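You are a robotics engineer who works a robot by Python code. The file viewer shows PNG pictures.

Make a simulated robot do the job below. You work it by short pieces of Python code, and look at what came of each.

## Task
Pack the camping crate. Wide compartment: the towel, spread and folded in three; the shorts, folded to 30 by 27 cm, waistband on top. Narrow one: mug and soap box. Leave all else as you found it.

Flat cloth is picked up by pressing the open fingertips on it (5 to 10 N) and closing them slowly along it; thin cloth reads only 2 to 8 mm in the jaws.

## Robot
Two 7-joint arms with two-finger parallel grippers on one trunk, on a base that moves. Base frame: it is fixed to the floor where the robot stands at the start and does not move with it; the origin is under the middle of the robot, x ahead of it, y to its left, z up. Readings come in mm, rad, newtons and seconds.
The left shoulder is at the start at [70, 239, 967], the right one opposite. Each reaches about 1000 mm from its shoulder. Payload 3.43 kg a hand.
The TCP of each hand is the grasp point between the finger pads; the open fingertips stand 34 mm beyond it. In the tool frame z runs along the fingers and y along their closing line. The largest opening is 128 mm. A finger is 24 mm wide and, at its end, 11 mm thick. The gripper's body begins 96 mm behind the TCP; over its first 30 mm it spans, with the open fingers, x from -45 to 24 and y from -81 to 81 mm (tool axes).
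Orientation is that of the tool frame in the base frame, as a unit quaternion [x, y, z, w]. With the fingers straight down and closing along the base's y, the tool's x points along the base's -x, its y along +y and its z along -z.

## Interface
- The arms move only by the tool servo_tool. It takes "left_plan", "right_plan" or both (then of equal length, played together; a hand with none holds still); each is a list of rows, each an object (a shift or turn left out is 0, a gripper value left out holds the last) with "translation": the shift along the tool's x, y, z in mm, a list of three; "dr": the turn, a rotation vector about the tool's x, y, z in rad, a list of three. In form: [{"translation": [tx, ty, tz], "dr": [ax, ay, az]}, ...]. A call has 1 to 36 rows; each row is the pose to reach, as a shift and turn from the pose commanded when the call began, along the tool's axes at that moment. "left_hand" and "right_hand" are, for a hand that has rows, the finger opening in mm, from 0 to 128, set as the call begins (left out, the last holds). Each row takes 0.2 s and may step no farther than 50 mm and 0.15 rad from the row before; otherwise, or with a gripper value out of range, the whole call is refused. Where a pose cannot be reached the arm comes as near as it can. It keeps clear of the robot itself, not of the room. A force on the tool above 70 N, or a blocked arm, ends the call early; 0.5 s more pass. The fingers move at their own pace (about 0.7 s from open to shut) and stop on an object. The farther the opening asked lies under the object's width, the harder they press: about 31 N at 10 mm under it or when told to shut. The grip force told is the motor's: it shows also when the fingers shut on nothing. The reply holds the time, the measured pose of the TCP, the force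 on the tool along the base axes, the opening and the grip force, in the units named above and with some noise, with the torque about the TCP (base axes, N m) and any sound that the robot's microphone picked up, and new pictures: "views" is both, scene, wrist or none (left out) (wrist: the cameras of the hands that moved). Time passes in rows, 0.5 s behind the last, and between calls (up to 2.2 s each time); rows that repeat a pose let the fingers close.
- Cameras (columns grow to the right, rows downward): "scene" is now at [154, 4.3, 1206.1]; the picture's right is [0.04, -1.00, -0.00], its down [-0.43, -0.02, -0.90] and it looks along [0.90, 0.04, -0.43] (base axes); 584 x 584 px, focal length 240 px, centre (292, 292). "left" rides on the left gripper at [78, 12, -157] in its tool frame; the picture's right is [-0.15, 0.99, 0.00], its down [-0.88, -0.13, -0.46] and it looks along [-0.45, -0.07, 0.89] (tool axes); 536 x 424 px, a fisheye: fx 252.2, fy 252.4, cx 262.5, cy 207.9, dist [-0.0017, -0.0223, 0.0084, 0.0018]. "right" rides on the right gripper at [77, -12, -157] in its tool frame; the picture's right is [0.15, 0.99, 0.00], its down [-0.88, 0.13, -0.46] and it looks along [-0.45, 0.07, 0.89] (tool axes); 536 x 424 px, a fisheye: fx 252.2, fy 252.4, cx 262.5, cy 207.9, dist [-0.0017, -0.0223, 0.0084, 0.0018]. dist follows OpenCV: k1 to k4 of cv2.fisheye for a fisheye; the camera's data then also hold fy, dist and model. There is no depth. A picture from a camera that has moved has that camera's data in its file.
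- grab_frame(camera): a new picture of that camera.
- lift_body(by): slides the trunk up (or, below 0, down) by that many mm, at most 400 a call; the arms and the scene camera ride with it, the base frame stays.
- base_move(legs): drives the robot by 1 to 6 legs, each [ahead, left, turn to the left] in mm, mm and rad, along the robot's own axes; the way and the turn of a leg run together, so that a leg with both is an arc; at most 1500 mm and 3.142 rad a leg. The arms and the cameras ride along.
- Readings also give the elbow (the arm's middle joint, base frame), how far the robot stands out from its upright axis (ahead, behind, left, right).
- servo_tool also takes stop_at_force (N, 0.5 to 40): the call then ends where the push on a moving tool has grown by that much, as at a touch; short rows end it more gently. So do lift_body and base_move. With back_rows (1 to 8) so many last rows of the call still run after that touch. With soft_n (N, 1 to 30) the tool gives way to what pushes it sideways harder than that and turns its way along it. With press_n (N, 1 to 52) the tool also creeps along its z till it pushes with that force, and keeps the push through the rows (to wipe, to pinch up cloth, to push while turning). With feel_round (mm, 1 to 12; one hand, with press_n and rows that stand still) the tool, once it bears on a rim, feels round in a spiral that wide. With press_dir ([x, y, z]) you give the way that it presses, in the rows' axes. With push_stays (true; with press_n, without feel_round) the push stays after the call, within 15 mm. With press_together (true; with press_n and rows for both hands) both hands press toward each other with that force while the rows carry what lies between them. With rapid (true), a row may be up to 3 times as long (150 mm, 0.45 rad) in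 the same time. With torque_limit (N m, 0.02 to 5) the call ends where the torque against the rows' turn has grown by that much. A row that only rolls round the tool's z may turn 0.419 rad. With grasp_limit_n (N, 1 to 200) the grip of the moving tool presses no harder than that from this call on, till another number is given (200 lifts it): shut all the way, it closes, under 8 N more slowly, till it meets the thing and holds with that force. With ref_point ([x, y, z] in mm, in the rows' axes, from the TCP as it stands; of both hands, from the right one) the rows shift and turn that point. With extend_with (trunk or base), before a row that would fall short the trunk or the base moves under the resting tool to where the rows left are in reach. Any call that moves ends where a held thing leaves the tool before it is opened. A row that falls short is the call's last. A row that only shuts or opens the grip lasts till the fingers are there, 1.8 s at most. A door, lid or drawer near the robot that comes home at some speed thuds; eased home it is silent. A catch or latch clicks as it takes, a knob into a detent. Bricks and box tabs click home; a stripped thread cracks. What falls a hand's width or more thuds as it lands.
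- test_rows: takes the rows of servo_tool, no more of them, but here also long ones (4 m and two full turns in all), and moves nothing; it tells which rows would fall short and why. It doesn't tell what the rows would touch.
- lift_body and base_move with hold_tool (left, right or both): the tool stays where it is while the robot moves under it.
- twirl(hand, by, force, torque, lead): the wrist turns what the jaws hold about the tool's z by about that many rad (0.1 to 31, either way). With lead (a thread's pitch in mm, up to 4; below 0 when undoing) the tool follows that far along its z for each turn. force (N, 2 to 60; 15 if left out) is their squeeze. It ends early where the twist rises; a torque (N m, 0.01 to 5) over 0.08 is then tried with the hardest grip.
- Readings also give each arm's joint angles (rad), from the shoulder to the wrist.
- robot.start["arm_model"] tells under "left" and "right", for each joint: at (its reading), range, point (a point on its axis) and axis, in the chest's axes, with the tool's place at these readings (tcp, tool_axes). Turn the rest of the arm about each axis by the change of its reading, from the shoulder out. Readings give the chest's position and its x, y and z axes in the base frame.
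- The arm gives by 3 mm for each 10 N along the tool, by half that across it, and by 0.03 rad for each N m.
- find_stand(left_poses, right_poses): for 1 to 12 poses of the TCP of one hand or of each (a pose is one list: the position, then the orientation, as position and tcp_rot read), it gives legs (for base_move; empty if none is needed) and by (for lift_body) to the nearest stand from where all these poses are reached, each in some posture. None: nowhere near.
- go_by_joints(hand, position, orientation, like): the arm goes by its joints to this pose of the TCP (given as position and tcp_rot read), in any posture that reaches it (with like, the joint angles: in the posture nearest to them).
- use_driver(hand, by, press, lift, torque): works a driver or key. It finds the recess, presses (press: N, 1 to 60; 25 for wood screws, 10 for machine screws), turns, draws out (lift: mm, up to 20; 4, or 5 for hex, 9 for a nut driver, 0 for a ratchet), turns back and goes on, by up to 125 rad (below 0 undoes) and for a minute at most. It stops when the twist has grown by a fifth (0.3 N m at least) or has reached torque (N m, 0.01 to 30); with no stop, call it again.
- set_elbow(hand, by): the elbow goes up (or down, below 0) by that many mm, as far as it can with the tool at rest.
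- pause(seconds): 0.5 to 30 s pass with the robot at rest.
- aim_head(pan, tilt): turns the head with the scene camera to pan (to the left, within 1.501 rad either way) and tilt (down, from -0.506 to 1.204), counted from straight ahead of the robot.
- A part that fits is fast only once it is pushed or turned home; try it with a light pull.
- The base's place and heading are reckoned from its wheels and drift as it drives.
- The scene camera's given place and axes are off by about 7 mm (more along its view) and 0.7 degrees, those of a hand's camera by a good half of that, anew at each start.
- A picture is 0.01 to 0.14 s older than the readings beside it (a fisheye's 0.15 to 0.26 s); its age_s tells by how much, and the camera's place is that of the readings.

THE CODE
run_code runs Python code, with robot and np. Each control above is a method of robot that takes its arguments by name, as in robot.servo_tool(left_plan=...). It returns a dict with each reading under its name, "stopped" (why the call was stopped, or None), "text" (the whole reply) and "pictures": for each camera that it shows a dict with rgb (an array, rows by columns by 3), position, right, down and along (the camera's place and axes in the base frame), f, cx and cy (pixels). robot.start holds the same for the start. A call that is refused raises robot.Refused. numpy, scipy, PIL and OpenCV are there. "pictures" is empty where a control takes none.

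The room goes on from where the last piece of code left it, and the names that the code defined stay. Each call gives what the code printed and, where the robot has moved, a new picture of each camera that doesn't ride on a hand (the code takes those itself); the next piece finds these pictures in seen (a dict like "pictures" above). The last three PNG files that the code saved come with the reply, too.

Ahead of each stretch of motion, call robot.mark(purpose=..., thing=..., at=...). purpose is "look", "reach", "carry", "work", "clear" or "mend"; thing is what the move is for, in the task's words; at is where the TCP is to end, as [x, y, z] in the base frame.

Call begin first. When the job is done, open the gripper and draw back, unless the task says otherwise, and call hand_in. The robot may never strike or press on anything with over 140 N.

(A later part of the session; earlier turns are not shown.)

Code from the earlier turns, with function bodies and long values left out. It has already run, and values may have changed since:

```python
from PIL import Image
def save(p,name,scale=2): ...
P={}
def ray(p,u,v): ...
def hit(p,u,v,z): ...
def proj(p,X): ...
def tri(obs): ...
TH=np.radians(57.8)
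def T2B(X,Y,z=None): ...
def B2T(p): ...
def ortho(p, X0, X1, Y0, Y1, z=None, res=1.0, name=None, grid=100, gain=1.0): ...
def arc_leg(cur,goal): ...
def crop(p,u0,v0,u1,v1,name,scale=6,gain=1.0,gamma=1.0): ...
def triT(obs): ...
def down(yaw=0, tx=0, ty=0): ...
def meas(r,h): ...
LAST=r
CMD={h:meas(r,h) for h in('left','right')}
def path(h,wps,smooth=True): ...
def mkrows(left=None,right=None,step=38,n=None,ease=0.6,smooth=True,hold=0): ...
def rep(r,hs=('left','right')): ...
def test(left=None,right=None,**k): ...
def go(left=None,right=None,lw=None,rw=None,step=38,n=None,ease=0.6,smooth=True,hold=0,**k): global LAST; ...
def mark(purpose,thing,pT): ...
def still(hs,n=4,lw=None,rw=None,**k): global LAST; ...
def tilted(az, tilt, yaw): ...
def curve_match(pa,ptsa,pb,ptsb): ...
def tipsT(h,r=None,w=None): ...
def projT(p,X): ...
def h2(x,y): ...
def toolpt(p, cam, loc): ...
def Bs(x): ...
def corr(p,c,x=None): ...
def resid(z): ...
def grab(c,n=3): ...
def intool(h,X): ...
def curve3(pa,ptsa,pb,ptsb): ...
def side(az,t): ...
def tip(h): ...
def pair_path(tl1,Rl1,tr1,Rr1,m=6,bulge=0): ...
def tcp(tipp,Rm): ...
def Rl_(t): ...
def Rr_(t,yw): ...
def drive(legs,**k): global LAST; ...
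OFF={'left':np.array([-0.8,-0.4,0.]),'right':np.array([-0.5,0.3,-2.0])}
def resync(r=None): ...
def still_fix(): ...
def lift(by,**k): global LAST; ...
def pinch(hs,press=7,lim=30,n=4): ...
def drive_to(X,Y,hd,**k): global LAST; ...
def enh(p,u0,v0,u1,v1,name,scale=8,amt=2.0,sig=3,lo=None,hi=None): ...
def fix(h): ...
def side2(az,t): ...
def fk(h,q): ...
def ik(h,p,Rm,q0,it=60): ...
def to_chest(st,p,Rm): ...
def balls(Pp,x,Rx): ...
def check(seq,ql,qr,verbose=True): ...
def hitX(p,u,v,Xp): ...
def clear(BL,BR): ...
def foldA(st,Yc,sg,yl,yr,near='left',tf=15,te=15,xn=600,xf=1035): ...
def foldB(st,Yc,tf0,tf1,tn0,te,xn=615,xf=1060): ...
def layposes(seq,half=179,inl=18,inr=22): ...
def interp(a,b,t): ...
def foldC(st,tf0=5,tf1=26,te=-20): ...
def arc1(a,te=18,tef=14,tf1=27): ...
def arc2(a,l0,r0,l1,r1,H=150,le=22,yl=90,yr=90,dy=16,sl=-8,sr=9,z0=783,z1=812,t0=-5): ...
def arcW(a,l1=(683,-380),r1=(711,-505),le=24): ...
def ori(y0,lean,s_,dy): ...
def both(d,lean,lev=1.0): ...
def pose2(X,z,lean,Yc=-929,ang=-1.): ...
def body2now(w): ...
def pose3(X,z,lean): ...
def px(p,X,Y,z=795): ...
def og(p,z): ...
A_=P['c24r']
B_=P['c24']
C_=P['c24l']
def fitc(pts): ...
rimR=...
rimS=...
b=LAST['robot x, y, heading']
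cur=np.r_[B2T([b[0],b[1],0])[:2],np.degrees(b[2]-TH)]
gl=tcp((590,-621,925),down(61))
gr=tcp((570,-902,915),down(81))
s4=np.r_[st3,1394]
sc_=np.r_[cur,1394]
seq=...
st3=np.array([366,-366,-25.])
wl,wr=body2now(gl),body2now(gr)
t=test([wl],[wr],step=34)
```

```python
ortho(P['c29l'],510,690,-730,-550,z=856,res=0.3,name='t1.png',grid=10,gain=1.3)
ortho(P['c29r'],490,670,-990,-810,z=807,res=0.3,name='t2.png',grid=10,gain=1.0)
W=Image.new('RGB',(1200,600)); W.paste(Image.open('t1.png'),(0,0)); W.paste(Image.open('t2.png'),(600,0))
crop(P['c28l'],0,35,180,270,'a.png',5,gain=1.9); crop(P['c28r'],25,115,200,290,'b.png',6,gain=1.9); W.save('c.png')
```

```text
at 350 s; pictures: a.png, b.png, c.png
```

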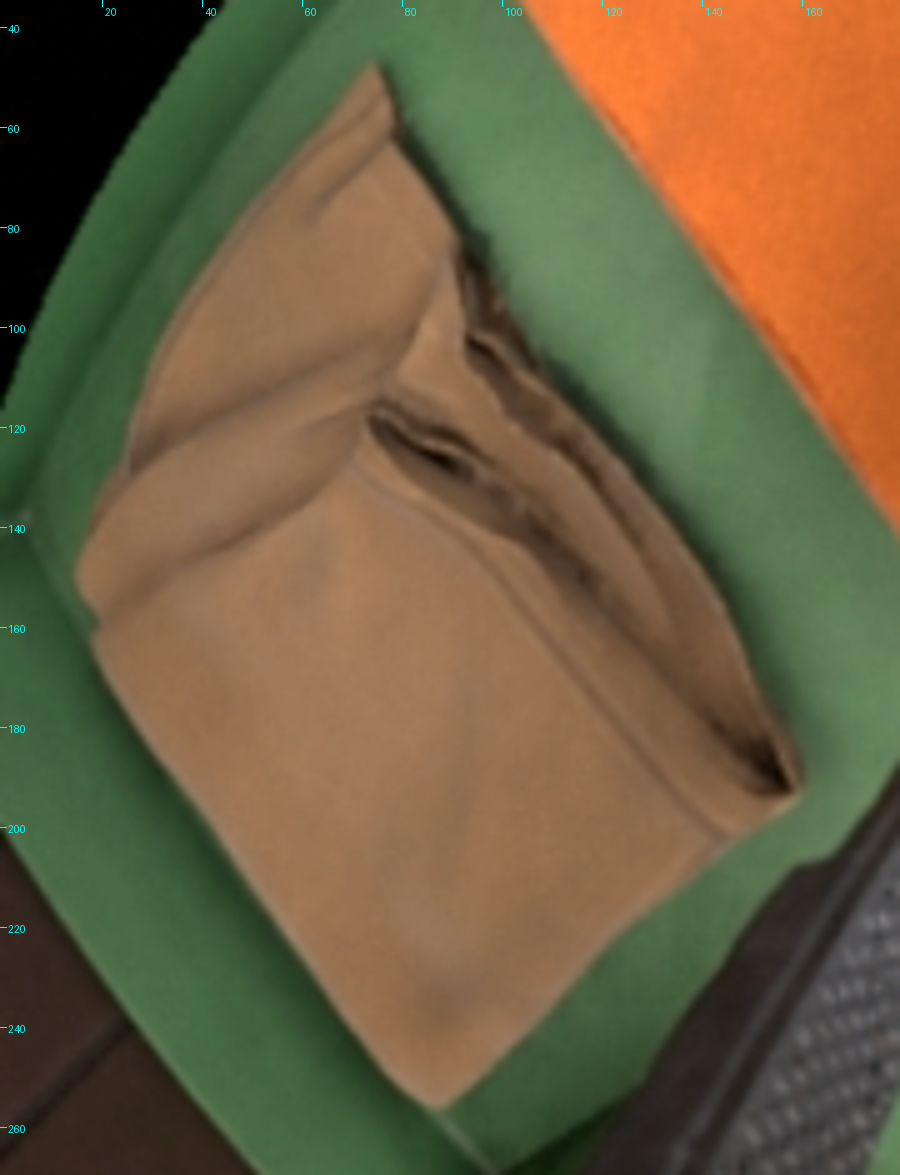

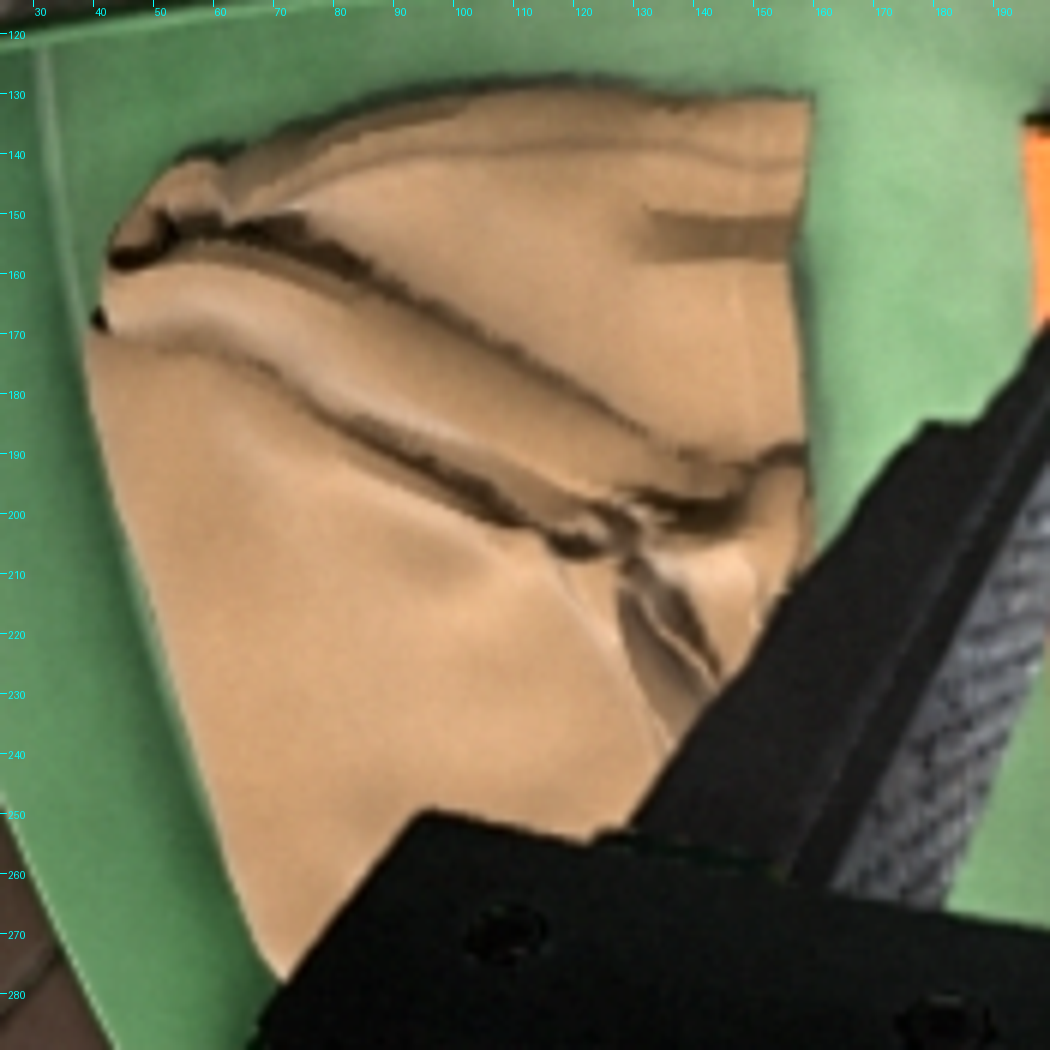

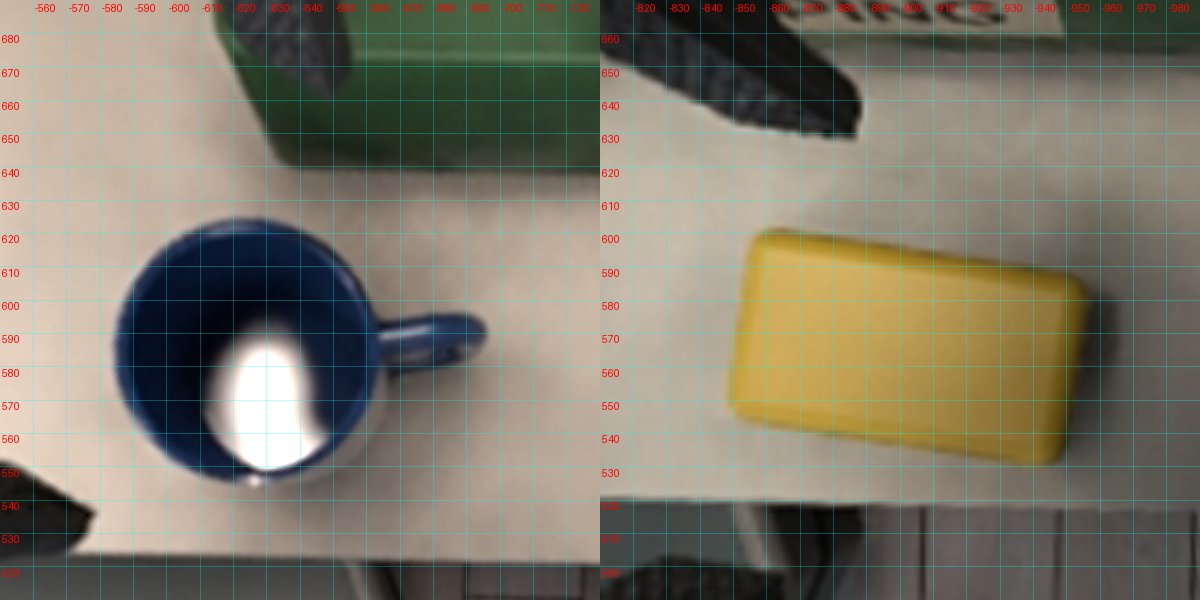

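```python
for h in ('left','right'): OFF[h]=meas(LAST,h)[0]-CMD[h][0]
Rm_=down(61); Rs_=down(81.2)
def cw(h,tp,Rm): 
    a=tcp(tp,Rm); return (a[0]-OFF[h],a[1])
Lw=[cw('left',(585,-624,880),Rm_),cw('left',(584.5,-624,818),Rm_)]
Rw=[cw('right',(566,-902,850),Rs_),cw('right',(566,-902,787),Rs_)]
t=test(Lw,Rw,step=22)
if 'every row' in t['text']:
    mark('reach','mug',Lw[-1][0])
    go(Lw,Rw,step=22)
    P['c30l']=grab('left',3); P['c30r']=grab('right',3)
    save(P['c30l'],'l.png',2); save(P['c30r'],'r.png',2)
    for h in('left','right'):
        p_,R_=meas(LAST,h); print(h,p_+34*R_[:,2],R_[:,2])
```

```text
7 rows: every row is in reach
left T [ 584.7 -623.5  852.3] err [-0.7 -0.5 -1.5] 0.012 F [ 0.   0.5 -0.1] w 104.2 gf 0.1 q [ 1.17 -0.18 -2.11  1.77 -2.08  1.23  0.5 ] elb [ 831. -430. 1218.]
right T [ 565.9 -901.8  821.1] err [-3.1  0.7 -3.7] 0.006 F [ 0.5 -0.   0.4] w 83.8 gf 0.2 q [ 1.06  1.11 -1.93  1.92  0.96 -0.92 -0.79] elb [  338. -1023.  1278.]
t 351.9 stopped None ["left joints allow a turn about the tool's z of: [3.665, -3.316]", "right joints allow a turn about the tool's z of: [4.014, -2.443]"] chest [ 371. -368. 1394.]
left [ 584.764 -623.531  818.3  ] [ 0.002  0.    -1.   ]
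right [ 565.822 -901.91   787.1  ] [-0.001 -0.004 -1.   ]
at 352 s; pictures: scene, l.png, r.png
```

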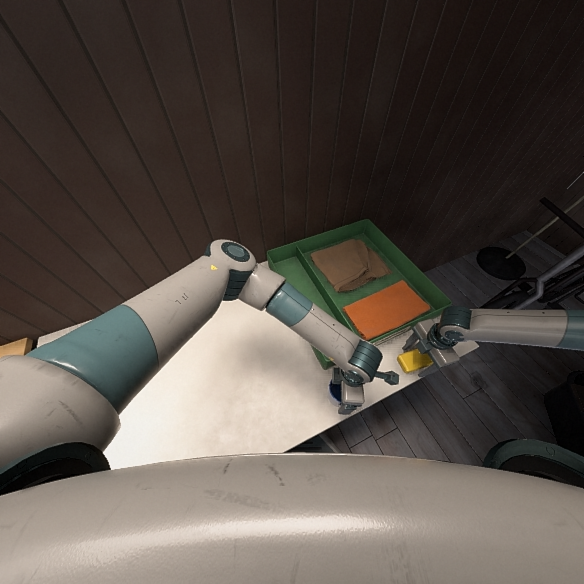

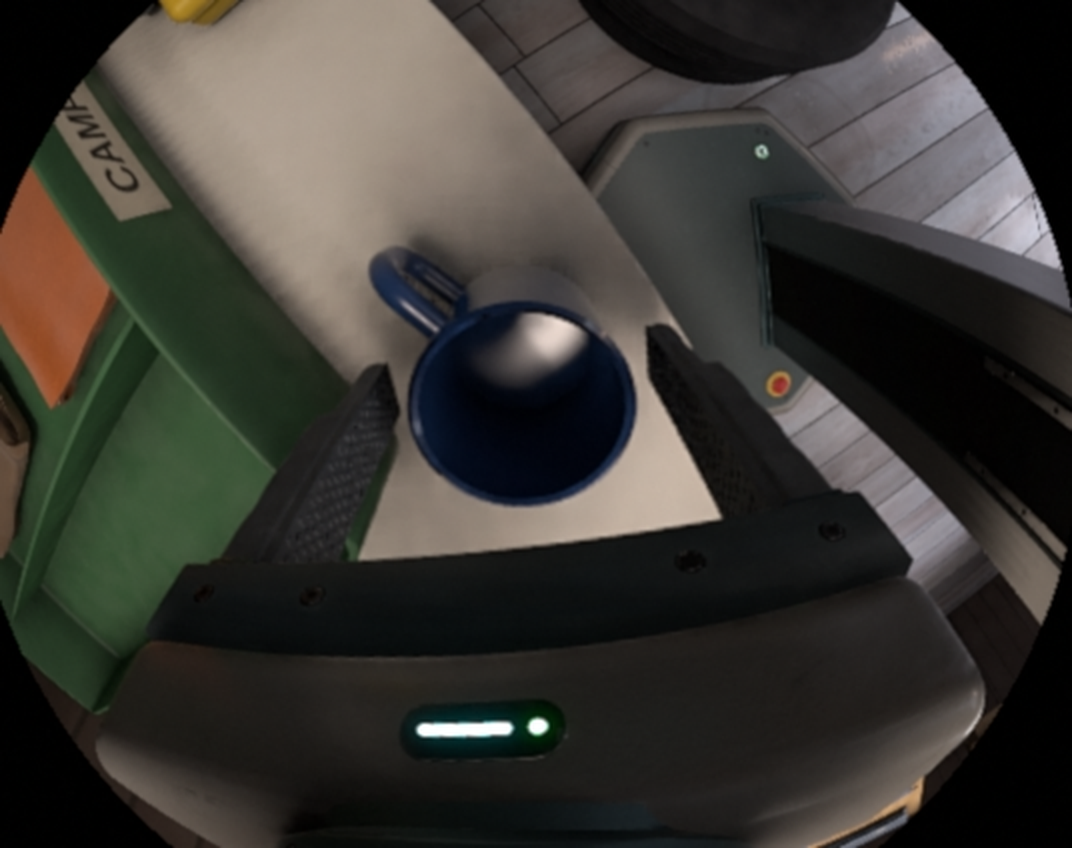

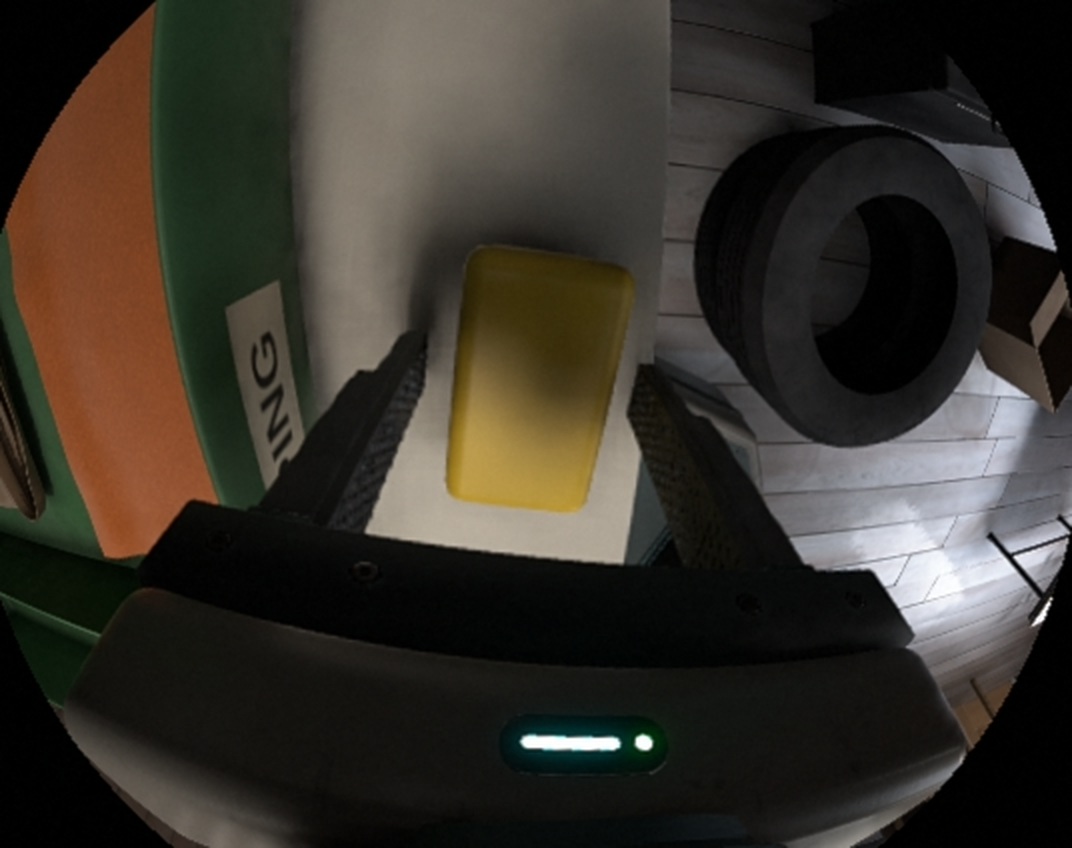

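```python
mark('reach','mug',CMD['left'][0])
r=still(['left','right'],n=3,lw=0,rw=0,grasp_limit_n=22)
p=grab('scene',4); P['c31']=p
ortho(p,620,1220,-820,-580,z=783,res=0.6,name='t1.png',grid=20,gain=1.5)
ortho(P['c29l'],620,1220,-820,-580,z=783,res=0.6,name='t2.png',grid=20,gain=1.5)
ortho(P['c29l'],620,1220,-820,-580,z=865,res=0.6,name='t3.png',grid=20,gain=1.5)
W=Image.new('RGB',(1200,1000))
for i in range(3): W.paste(Image.open(f't{i+1}.png'),(400*i,0))
import os
for i in range(3): os.remove(f't{i+1}.png')
W.save('c.png')
```

```text
left T [ 584.2 -623.7  852.6] err [-1.2 -0.7 -1.2] 0.012 F [0.  0.5 2.4] w 79.4 gf 18.5 q [ 1.17 -0.18 -2.11  1.76 -2.08  1.23  0.5 ] elb [ 830. -431. 1218.]
right T [ 565.5 -902.3  821.8] err [-3.5  0.2 -3. ] 0.002 F [ 0.1 -0.7  0.7] w 59.4 gf 18.1 q [ 1.06  1.12 -1.93  1.91  0.97 -0.92 -0.8 ] elb [  337. -1024.  1279.]
t 353.4 stopped None ["left joints allow a turn about the tool's z of: [3.665, -3.316]", "right joints allow a turn about the tool's z of: [4.014, -2.443]"] chest [ 371. -368. 1394.]
at 353 s; pictures: scene, c.png
```

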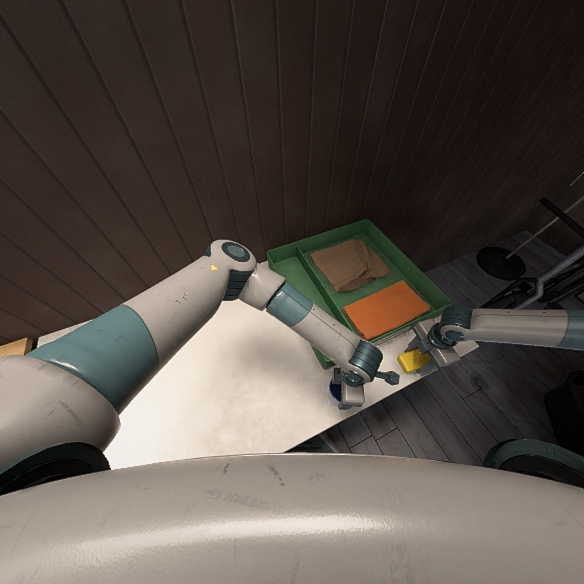

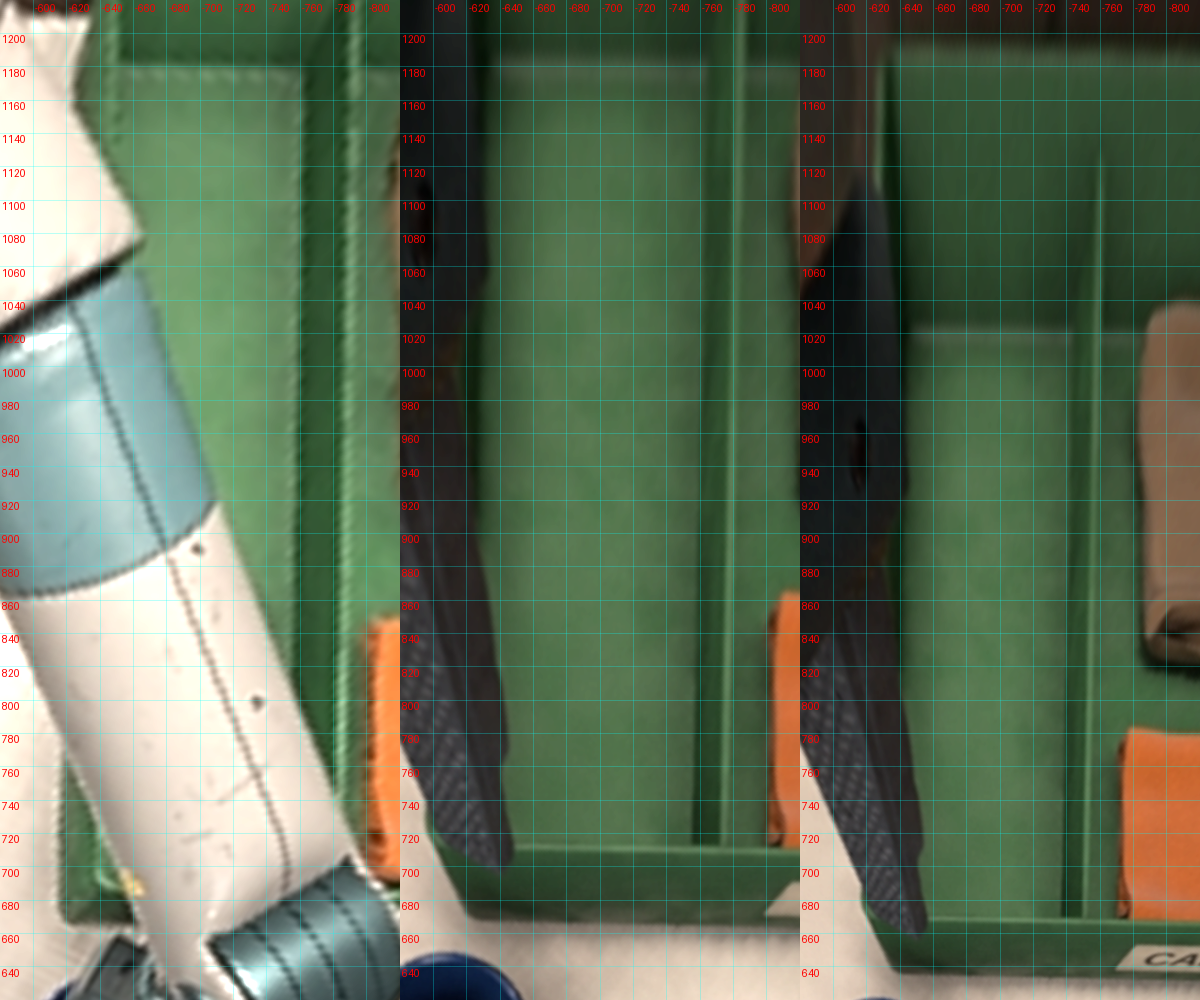

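```python
Lw=[cw('left',(586,-624,880),down(61)),cw('left',(625,-630,928),down(66)),cw('left',(800,-662,935),down(92)),cw('left',(985,-693,922),down(117))]
Rw=[cw('right',(566,-901,850),down(81.2)),cw('right',(585,-880,898),down(82)),cw('right',(670,-785,905),down(86)),cw('right',(755,-690,892),down(89.2))]
b=LAST['robot x, y, heading']; stn=np.r_[B2T([b[0],b[1],0])[:2],np.degrees(b[2]-TH),1394]
Ld=cw('left',(985,-693,821),down(117)); Rd_=cw('right',(755,-690,790),down(89.2))
w=check([(stn,a,b_) for a,b_ in zip(Lw+[Ld],Rw+[Rd_])],np.array(LAST['left_joint angles']),np.array(LAST['right_joint angles']))
t=test(Lw+[Ld],Rw+[Rd_],step=34)
if 'every row' in t['text']:
    mark('carry','mug and soap box',Ld[0])
    go(Lw,Rw,step=32)
    P['c32l']=grab('left',4); P['c32r']=grab('right',4); P['c32']=grab('scene',3)
    save(P['c32l'],'l.png',2); save(P['c32r'],'r.png',2)
    for h in('left','right'):
        p_,R_=meas(LAST,h); print(h,p_+34*R_[:,2],R_[:,2])
```

```text
[  0.   0. 128. 119.] [515. 464.] [ 1.2 -0.2 -2.   1.9 -2.   1.3  0.5] [ 1.2  1.2 -1.9  2.   1.1 -1.  -0.9]
[  0.   0.  96. 133.] [505. 434.] [ 1.3 -0.1 -1.9  1.9 -1.9  1.4  0.5] [ 1.2  1.2 -1.9  2.1  1.1 -1.1 -0.8]
[  0.   0.  35. 277.] [587. 439.] [ 1.3  0.1 -1.8  1.6 -1.8  1.3  0.5] [ 1.3  0.9 -1.8  2.1  1.1 -1.3 -0.6]
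[  0.   0.  33. 283.] [716. 487.] [ 1.3 -0.  -1.7  0.9 -1.7  1.3  0.3] [ 1.2  0.6 -1.8  2.   1.2 -1.3 -0.5]
[  0.   0.  33. 268.] [750. 543.] [ 1.2 -0.1 -1.8  0.6 -1.7  1.2  0.1] [ 1.1  0.5 -1.9  1.8  1.  -1.2 -0.6]
22 rows: every row is in reach
left T [ 984.3 -695.9  957.3] err [-1.5 -3.9 -0.5] 0.011 F [-0.3  0.1 -1.8] w 79.4 gf 18.7 q [ 1.35  0.01 -1.76  0.97 -1.66  1.28  0.32] elb [ 899. -377. 1293.]
right T [ 754.4 -690.4  925.4] err [-3.5  0.  -4.4] 0.007 F [ 0.1 -0.7 -0.9] w 59.4 gf 18.4 q [ 1.23  0.58 -1.8   1.97  1.13 -1.32 -0.52] elb [ 560. -949. 1263.]
t 358.5 stopped None ["left joints allow a turn about the tool's z of: [3.142, -2.618]", "right joints allow a turn about the tool's z of: [4.014, -2.618]"] chest [ 374. -367. 1393.]
left [ 984.608 -695.987  923.301] [ 0.008 -0.002 -1.   ]
right [ 754.539 -690.551  891.401] [ 0.004 -0.005 -1.   ]
at 359 s; pictures: scene, l.png, r.png
```

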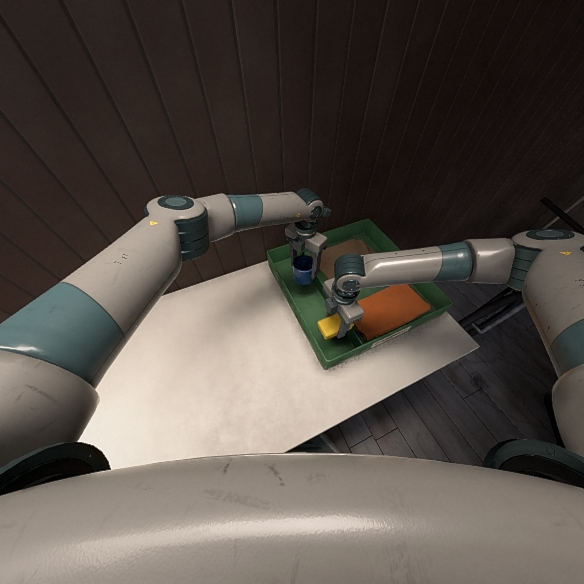

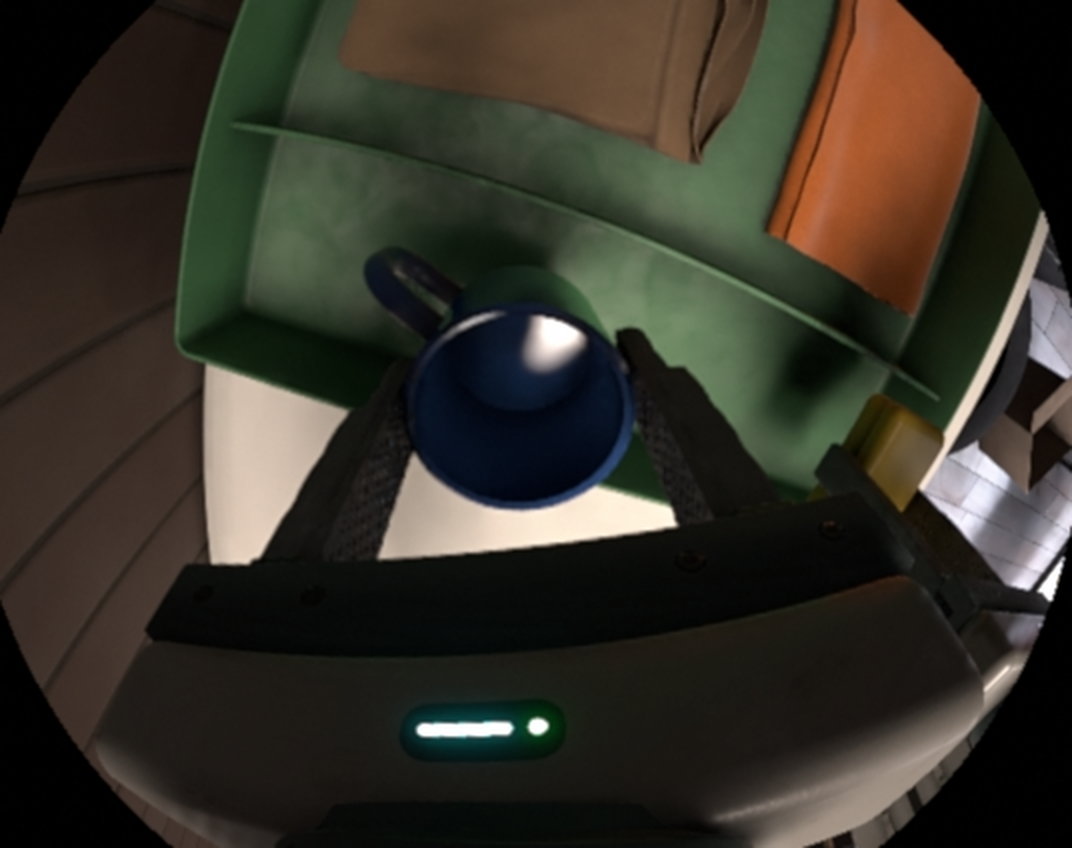

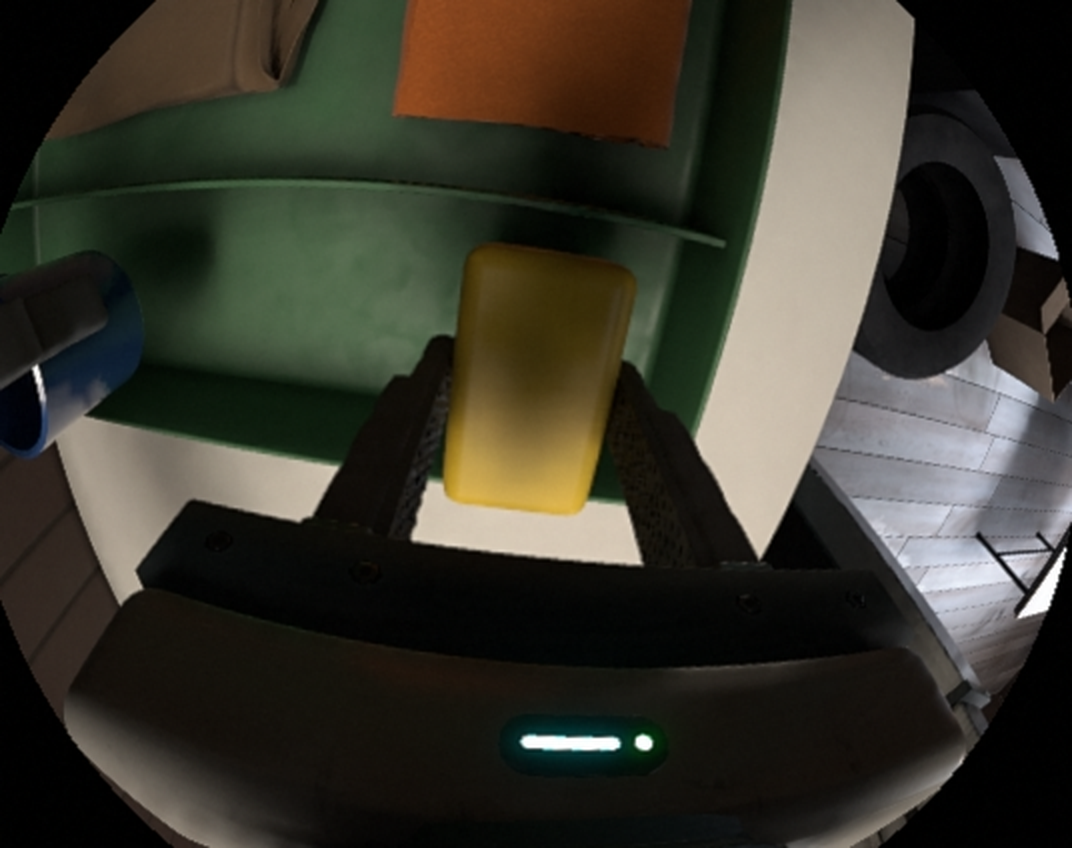

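```python
R_,L_=P['c32r'],P['c32l']
for nm,pic,pts,z in [('divider R',R_,[(200,92),(270,101),(340,116)],848),('wall foot R',R_,[(120,189),(180,197)],783),('wall rim R',R_,[(120,224),(165,232),(300,250)],865),
                     ('divider L',L_,[(200,77),(290,108),(400,160)],848),('wall foot L',L_,[(150,165),(190,175)],783),('wall rim L',L_,[(130,190),(170,202),(320,248)],865)]:
    print(nm,[B2T(hit(pic,u,v,z)).round(0)[:2].tolist() for u,v in pts])
print('soap',[B2T(hit(R_,u,v,911)).round(0)[:2].tolist() for u,v in [(275,126),(257,254)]])
```

```text
divider R [[821.0, -758.0], [758.0, -756.0], [692.0, -753.0]]
wall foot R [[949.0, -621.0], [856.0, -619.0]]
wall rim R [[904.0, -618.0], [849.0, -617.0], [706.0, -615.0]]
divider L [[1071.0, -765.0], [972.0, -760.0], [826.0, -755.0]]
wall foot L [[1130.0, -625.0], [1067.0, -628.0]]
wall rim L [[1121.0, -624.0], [1068.0, -624.0], [881.0, -620.0]]
soap [[754.0, -741.0], [753.0, -638.0]]
at 359 s; pictures: none, as the robot has not moved
```

```python
for h in ('left','right'): OFF[h]=meas(LAST,h)[0]-CMD[h][0]
Lw=[cw('left',(985,-692,890),down(117)),cw('left',(985,-691.5,828),down(117))]
Rw=[cw('right',(755,-687.5,860),down(89.2)),cw('right',(755,-687.5,797),down(89.2))]
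t=test(Lw,Rw,step=22)
if 'every row' in t['text']:
    mark('carry','mug and soap box',Lw[-1][0])
    go(Lw,Rw,step=22)
    if not LAST['stopped']:
        for h in ('left','right'): OFF[h]=meas(LAST,h)[0]-CMD[h][0]
        go([cw('left',(985,-691.5,817.5),down(117))],[cw('right',(755,-687.5,786.7),down(89.2))],n=5,ease=0,stop_at_force=4)
    P['c33l']=grab('left',3); P['c33r']=grab('right',3)
    save(P['c33l'],'l.png',2); save(P['c33r'],'r.png',2)
    for h in('left','right'):
        p_,R_=meas(LAST,h); print(h,p_+34*R_[:,2],R_[:,2])
```

```text
6 rows: every row is in reach
left T [ 985.3 -692.1  862.2] err [-1.3 -4.5 -0.3] 0.009 F [ 0.1  0.3 -1.2] w 79.4 gf 18.8 q [ 1.2  -0.08 -1.79  0.71 -1.69  1.17  0.18] elb [ 862. -401. 1235.]
right T [ 755.1 -687.8  830.8] err [-3.5 -0.3 -4.6] 0.007 F [ 0.4 -0.1 -1.1] w 59.4 gf 18.7 q [ 1.1   0.52 -1.86  1.78  1.01 -1.19 -0.56] elb [ 559. -924. 1212.]
t 361.0 stopped None ["left joints allow a turn about the tool's z of: [3.142, -2.793]", "right joints allow a turn about the tool's z of: [4.887, -2.793]"] chest [ 373. -367. 1394.]
left T [ 984.6 -692.2  856.7] err [-1.7 -5.2  4.9] 0.008 F [-0.3  0.3 -1.1] w 79.4 gf 18.6 q [ 1.19 -0.08 -1.79  0.69 -1.69  1.17  0.18] elb [ 859. -403. 1231.]
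right T [ 755.8 -687.   826.3] err [-2.6  0.2  1. ] 0.007 F [ 0.3 -0.4 -1. ] w 59.4 gf 18.4 q [ 1.1   0.52 -1.86  1.77  1.01 -1.18 -0.57] elb [ 559. -922. 1209.]
t 362.4 stopped stopped in row 4 (right hand): the force on the tool changed by as much as was asked; the commanded pose now lies on the row's line, as far along as the tool got ["left joints allow a turn about the tool's z of: [3.142, -2.793]", "right joints allow a turn about the tool's z of: [4.887, -2.793]", "stopped in row 4 (right hand): the force on the tool changed by as much as was asked; the commanded pose now lies on the row's line, as far along as the tool got"] chest [ 374. -367. 1394.]
left [ 984.712 -692.132  822.7  ] [ 0.003  0.002 -1.   ]
right [ 755.958 -687.175  792.301] [ 0.004 -0.005 -1.   ]
at 362 s; pictures: scene, l.png, r.png
```

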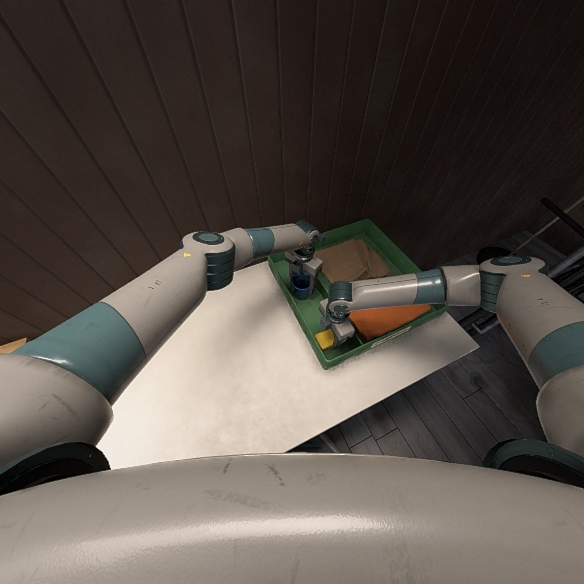

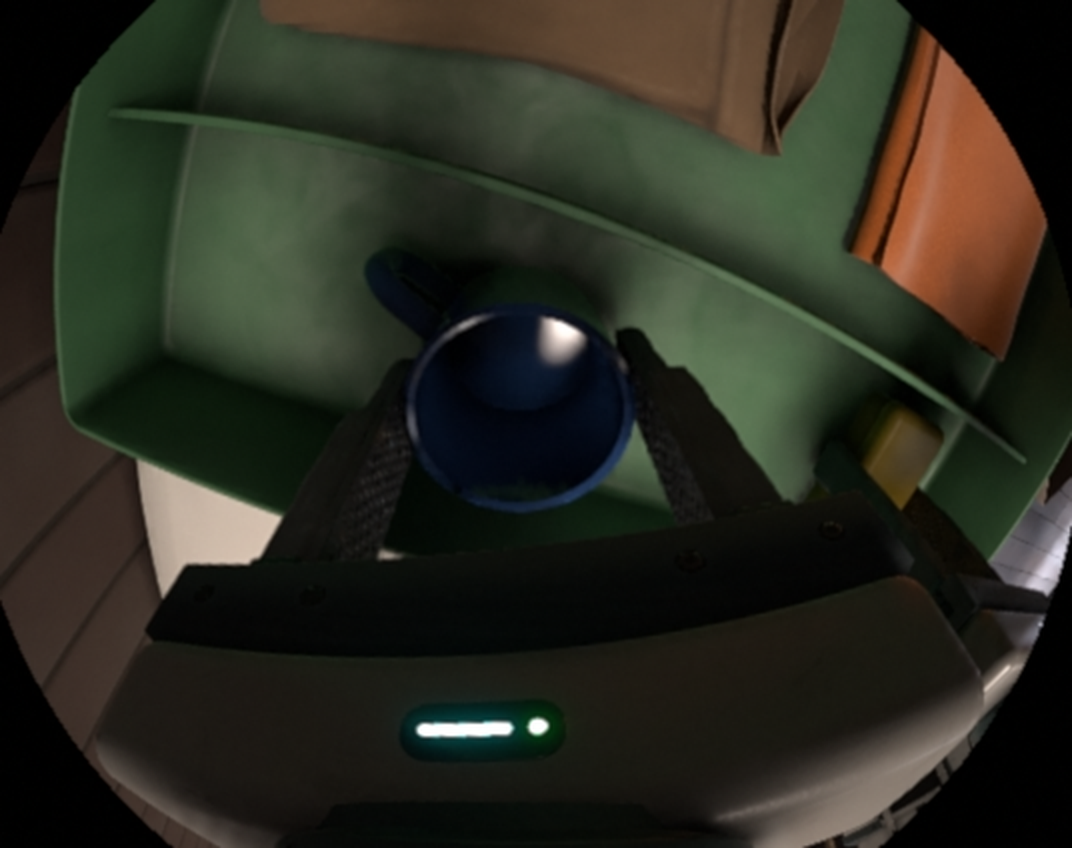

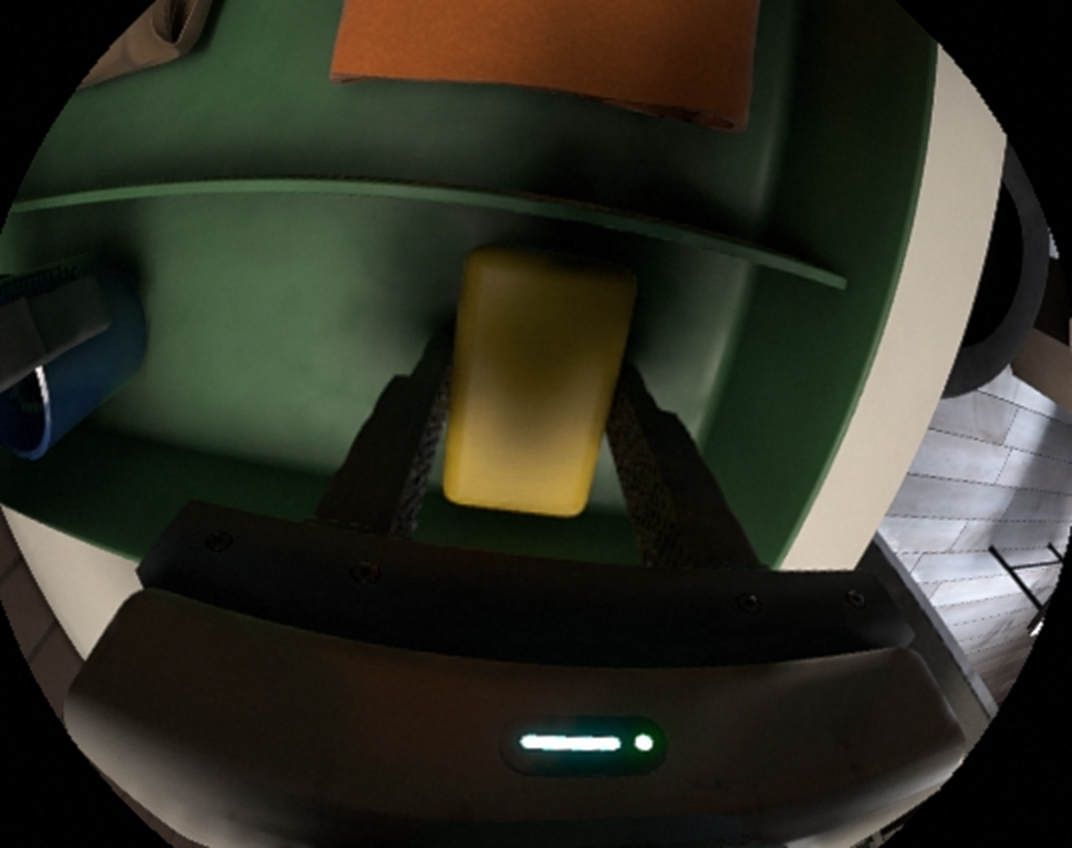

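```python
OFF['left']=np.array([-1.,-2,-1]); OFF['right']=np.array([-2.,0,-3]); resync()
mark('clear','mug and soap box',tcp((790,-330,1000),down(110))[0])
rows={}
for h in ('left','right'): rows[h+'_plan']=[{'translation':[0,0,z],'dr':[0,0,0]} for z in (0.7,0.7,0.7,-6,-24,-50,-80,-105)]
r=robot.servo_tool(**rows,left_hand=95,right_hand=75); LAST=r
for h in CMD: CMD[h]=(CMD[h][0]-105*CMD[h][1][:,2],CMD[h][1])
rep(r)
P['c34l']=grab('left',3); P['c34r']=grab('right',3)
Lw=[tcp((950,-630,965),down(116)),tcp((790,-330,1000),down(110,5,0))]
Rw=[tcp((725,-710,940),down(89)),tcp((545,-870,990),down(85))]
t=test(Lw,Rw,step=36)
if 'every row' in t['text'] and not r['stopped']:
    go(Lw,Rw,step=36)
p=grab('scene',6); P['c35']=p
crop(p,250,200,480,390,'s.png',5,gain=1.5); save(P['c34l'],'l.png',2); save(P['c34r'],'r.png',2)
```

```text
left T [ 984.6 -691.   962.7] err [-0.7 -0.6  0. ] 0.0 F [ 0.3  0.7 -0.3] w 95.3 gf 0.1 q [ 1.35  0.02 -1.75  0.99 -1.66  1.3   0.33] elb [ 902. -372. 1296.]
right T [ 755.2 -685.8  931.9] err [-2.3  0.7 -2.4] 0.002 F [ 0.5 -0.4 -0.5] w 74.5 gf 0.1 q [ 1.23  0.58 -1.78  1.98  1.13 -1.34 -0.51] elb [ 562. -946. 1263.]
t 365.6 stopped None ["left joints allow a turn about the tool's z of: [3.316, -2.618]", "right joints allow a turn about the tool's z of: [4.014, -2.793]"] chest [ 373. -367. 1394.]
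15 rows: left hand would fall short: row 15 (row 15: joint 4 at its end (1 is at the shoulder); short by 8.0 mm and 0.0 rad; the last pose is in reach with the trunk moved by 50.0 mm; with extend_with the robot looks for a place from which the rows are in reach)
at 366 s; pictures: scene, s.png, l.png, r.png
```

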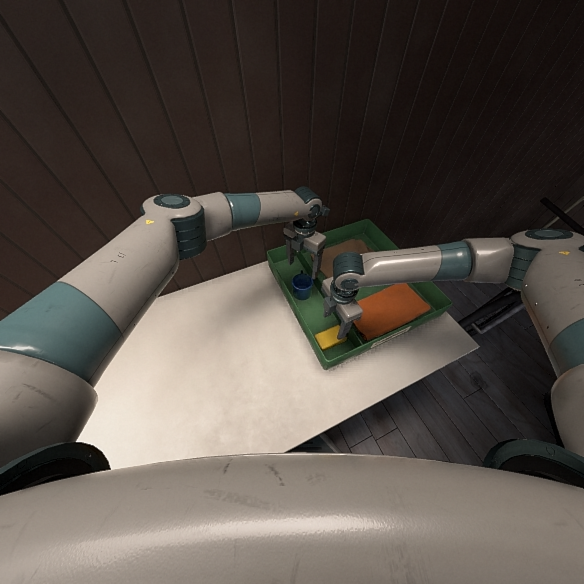

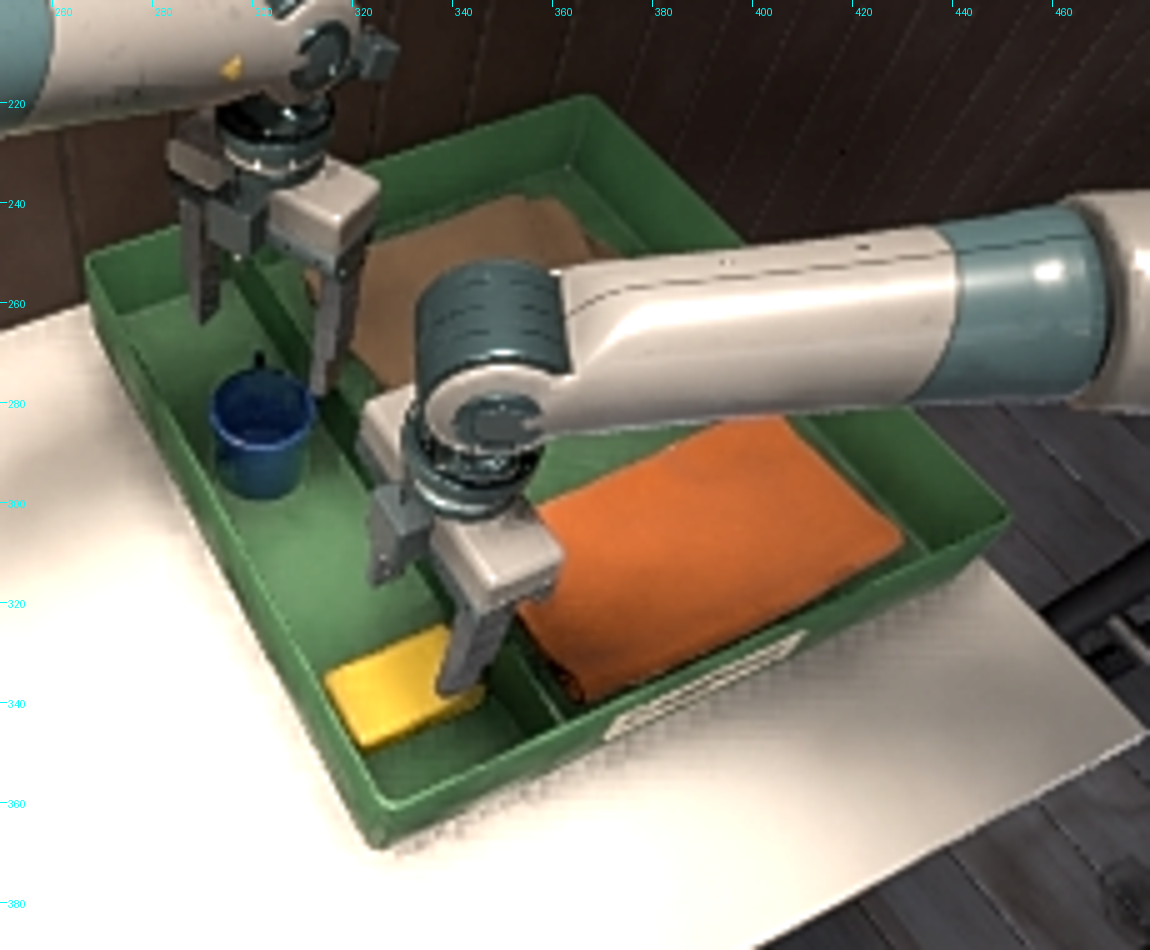

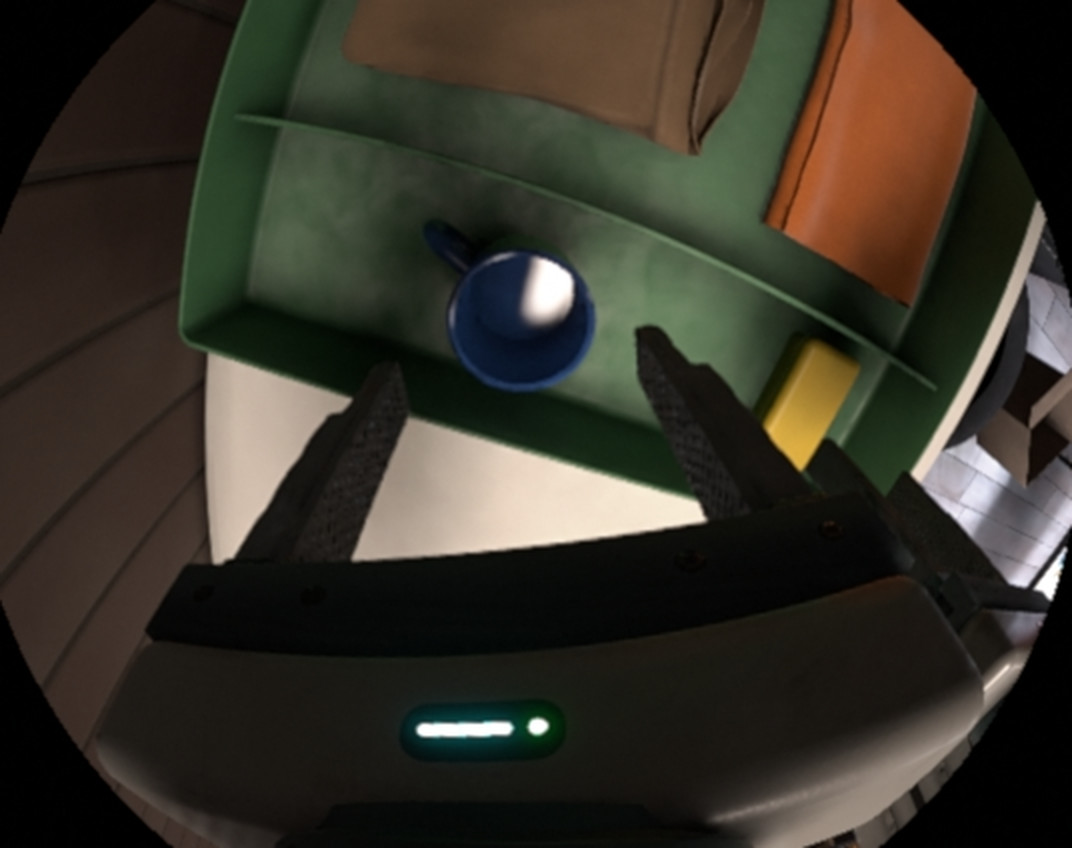

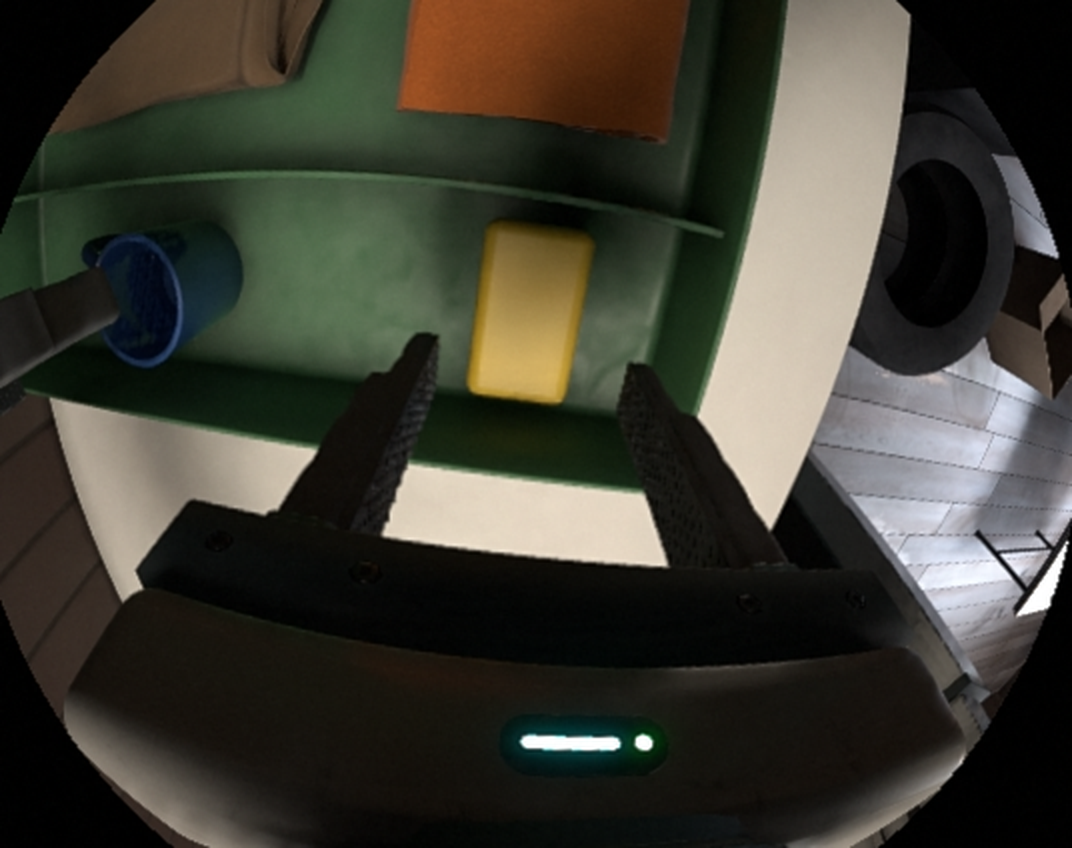

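```python
Lw=[tcp((965,-630,960),down(116)),tcp((870,-370,995),down(110))]
Rw=[tcp((720,-715,935),down(89)),tcp((530,-890,980),down(85))]
t=test(Lw,Rw,step=36)
if 'every row' in t['text']:
    mark('clear','mug and soap box',Lw[-1][0])
    go(Lw,Rw,step=36)
p=grab('scene',6); P['c36']=p
crop(p,250,200,480,390,'s.png',5,gain=1.5); ortho(p,620,1240,-1180,-580,z=790,res=0.7,name='o.png',grid=50,gain=1.4)
```

```text
12 rows: every row is in reach
left T [ 870.1 -370.  1027.7] err [ 0.1  0.  -1.3] 0.005 F [ 0.   0.  -0.3] w 95.3 gf 0.0 q [ 1.46  0.81 -1.85  2.22 -1.86  1.34  0.68] elb [ 941.  -48. 1351.]
right T [ 528.2 -889.7 1011.1] err [-1.8  0.3 -2.9] 0.004 F [ 0.2  0.  -0.1] w 74.5 gf 0.1 q [ 1.31  1.41 -1.79  2.34  1.2  -1.26 -0.93] elb [  238. -1028.  1361.]
t 368.7 stopped None ["left joints allow a turn about the tool's z of: [3.84, -2.443]", "right joints allow a turn about the tool's z of: [3.84, -2.094]"] chest [ 372. -366. 1394.]
at 369 s; pictures: scene, s.png, o.png
```

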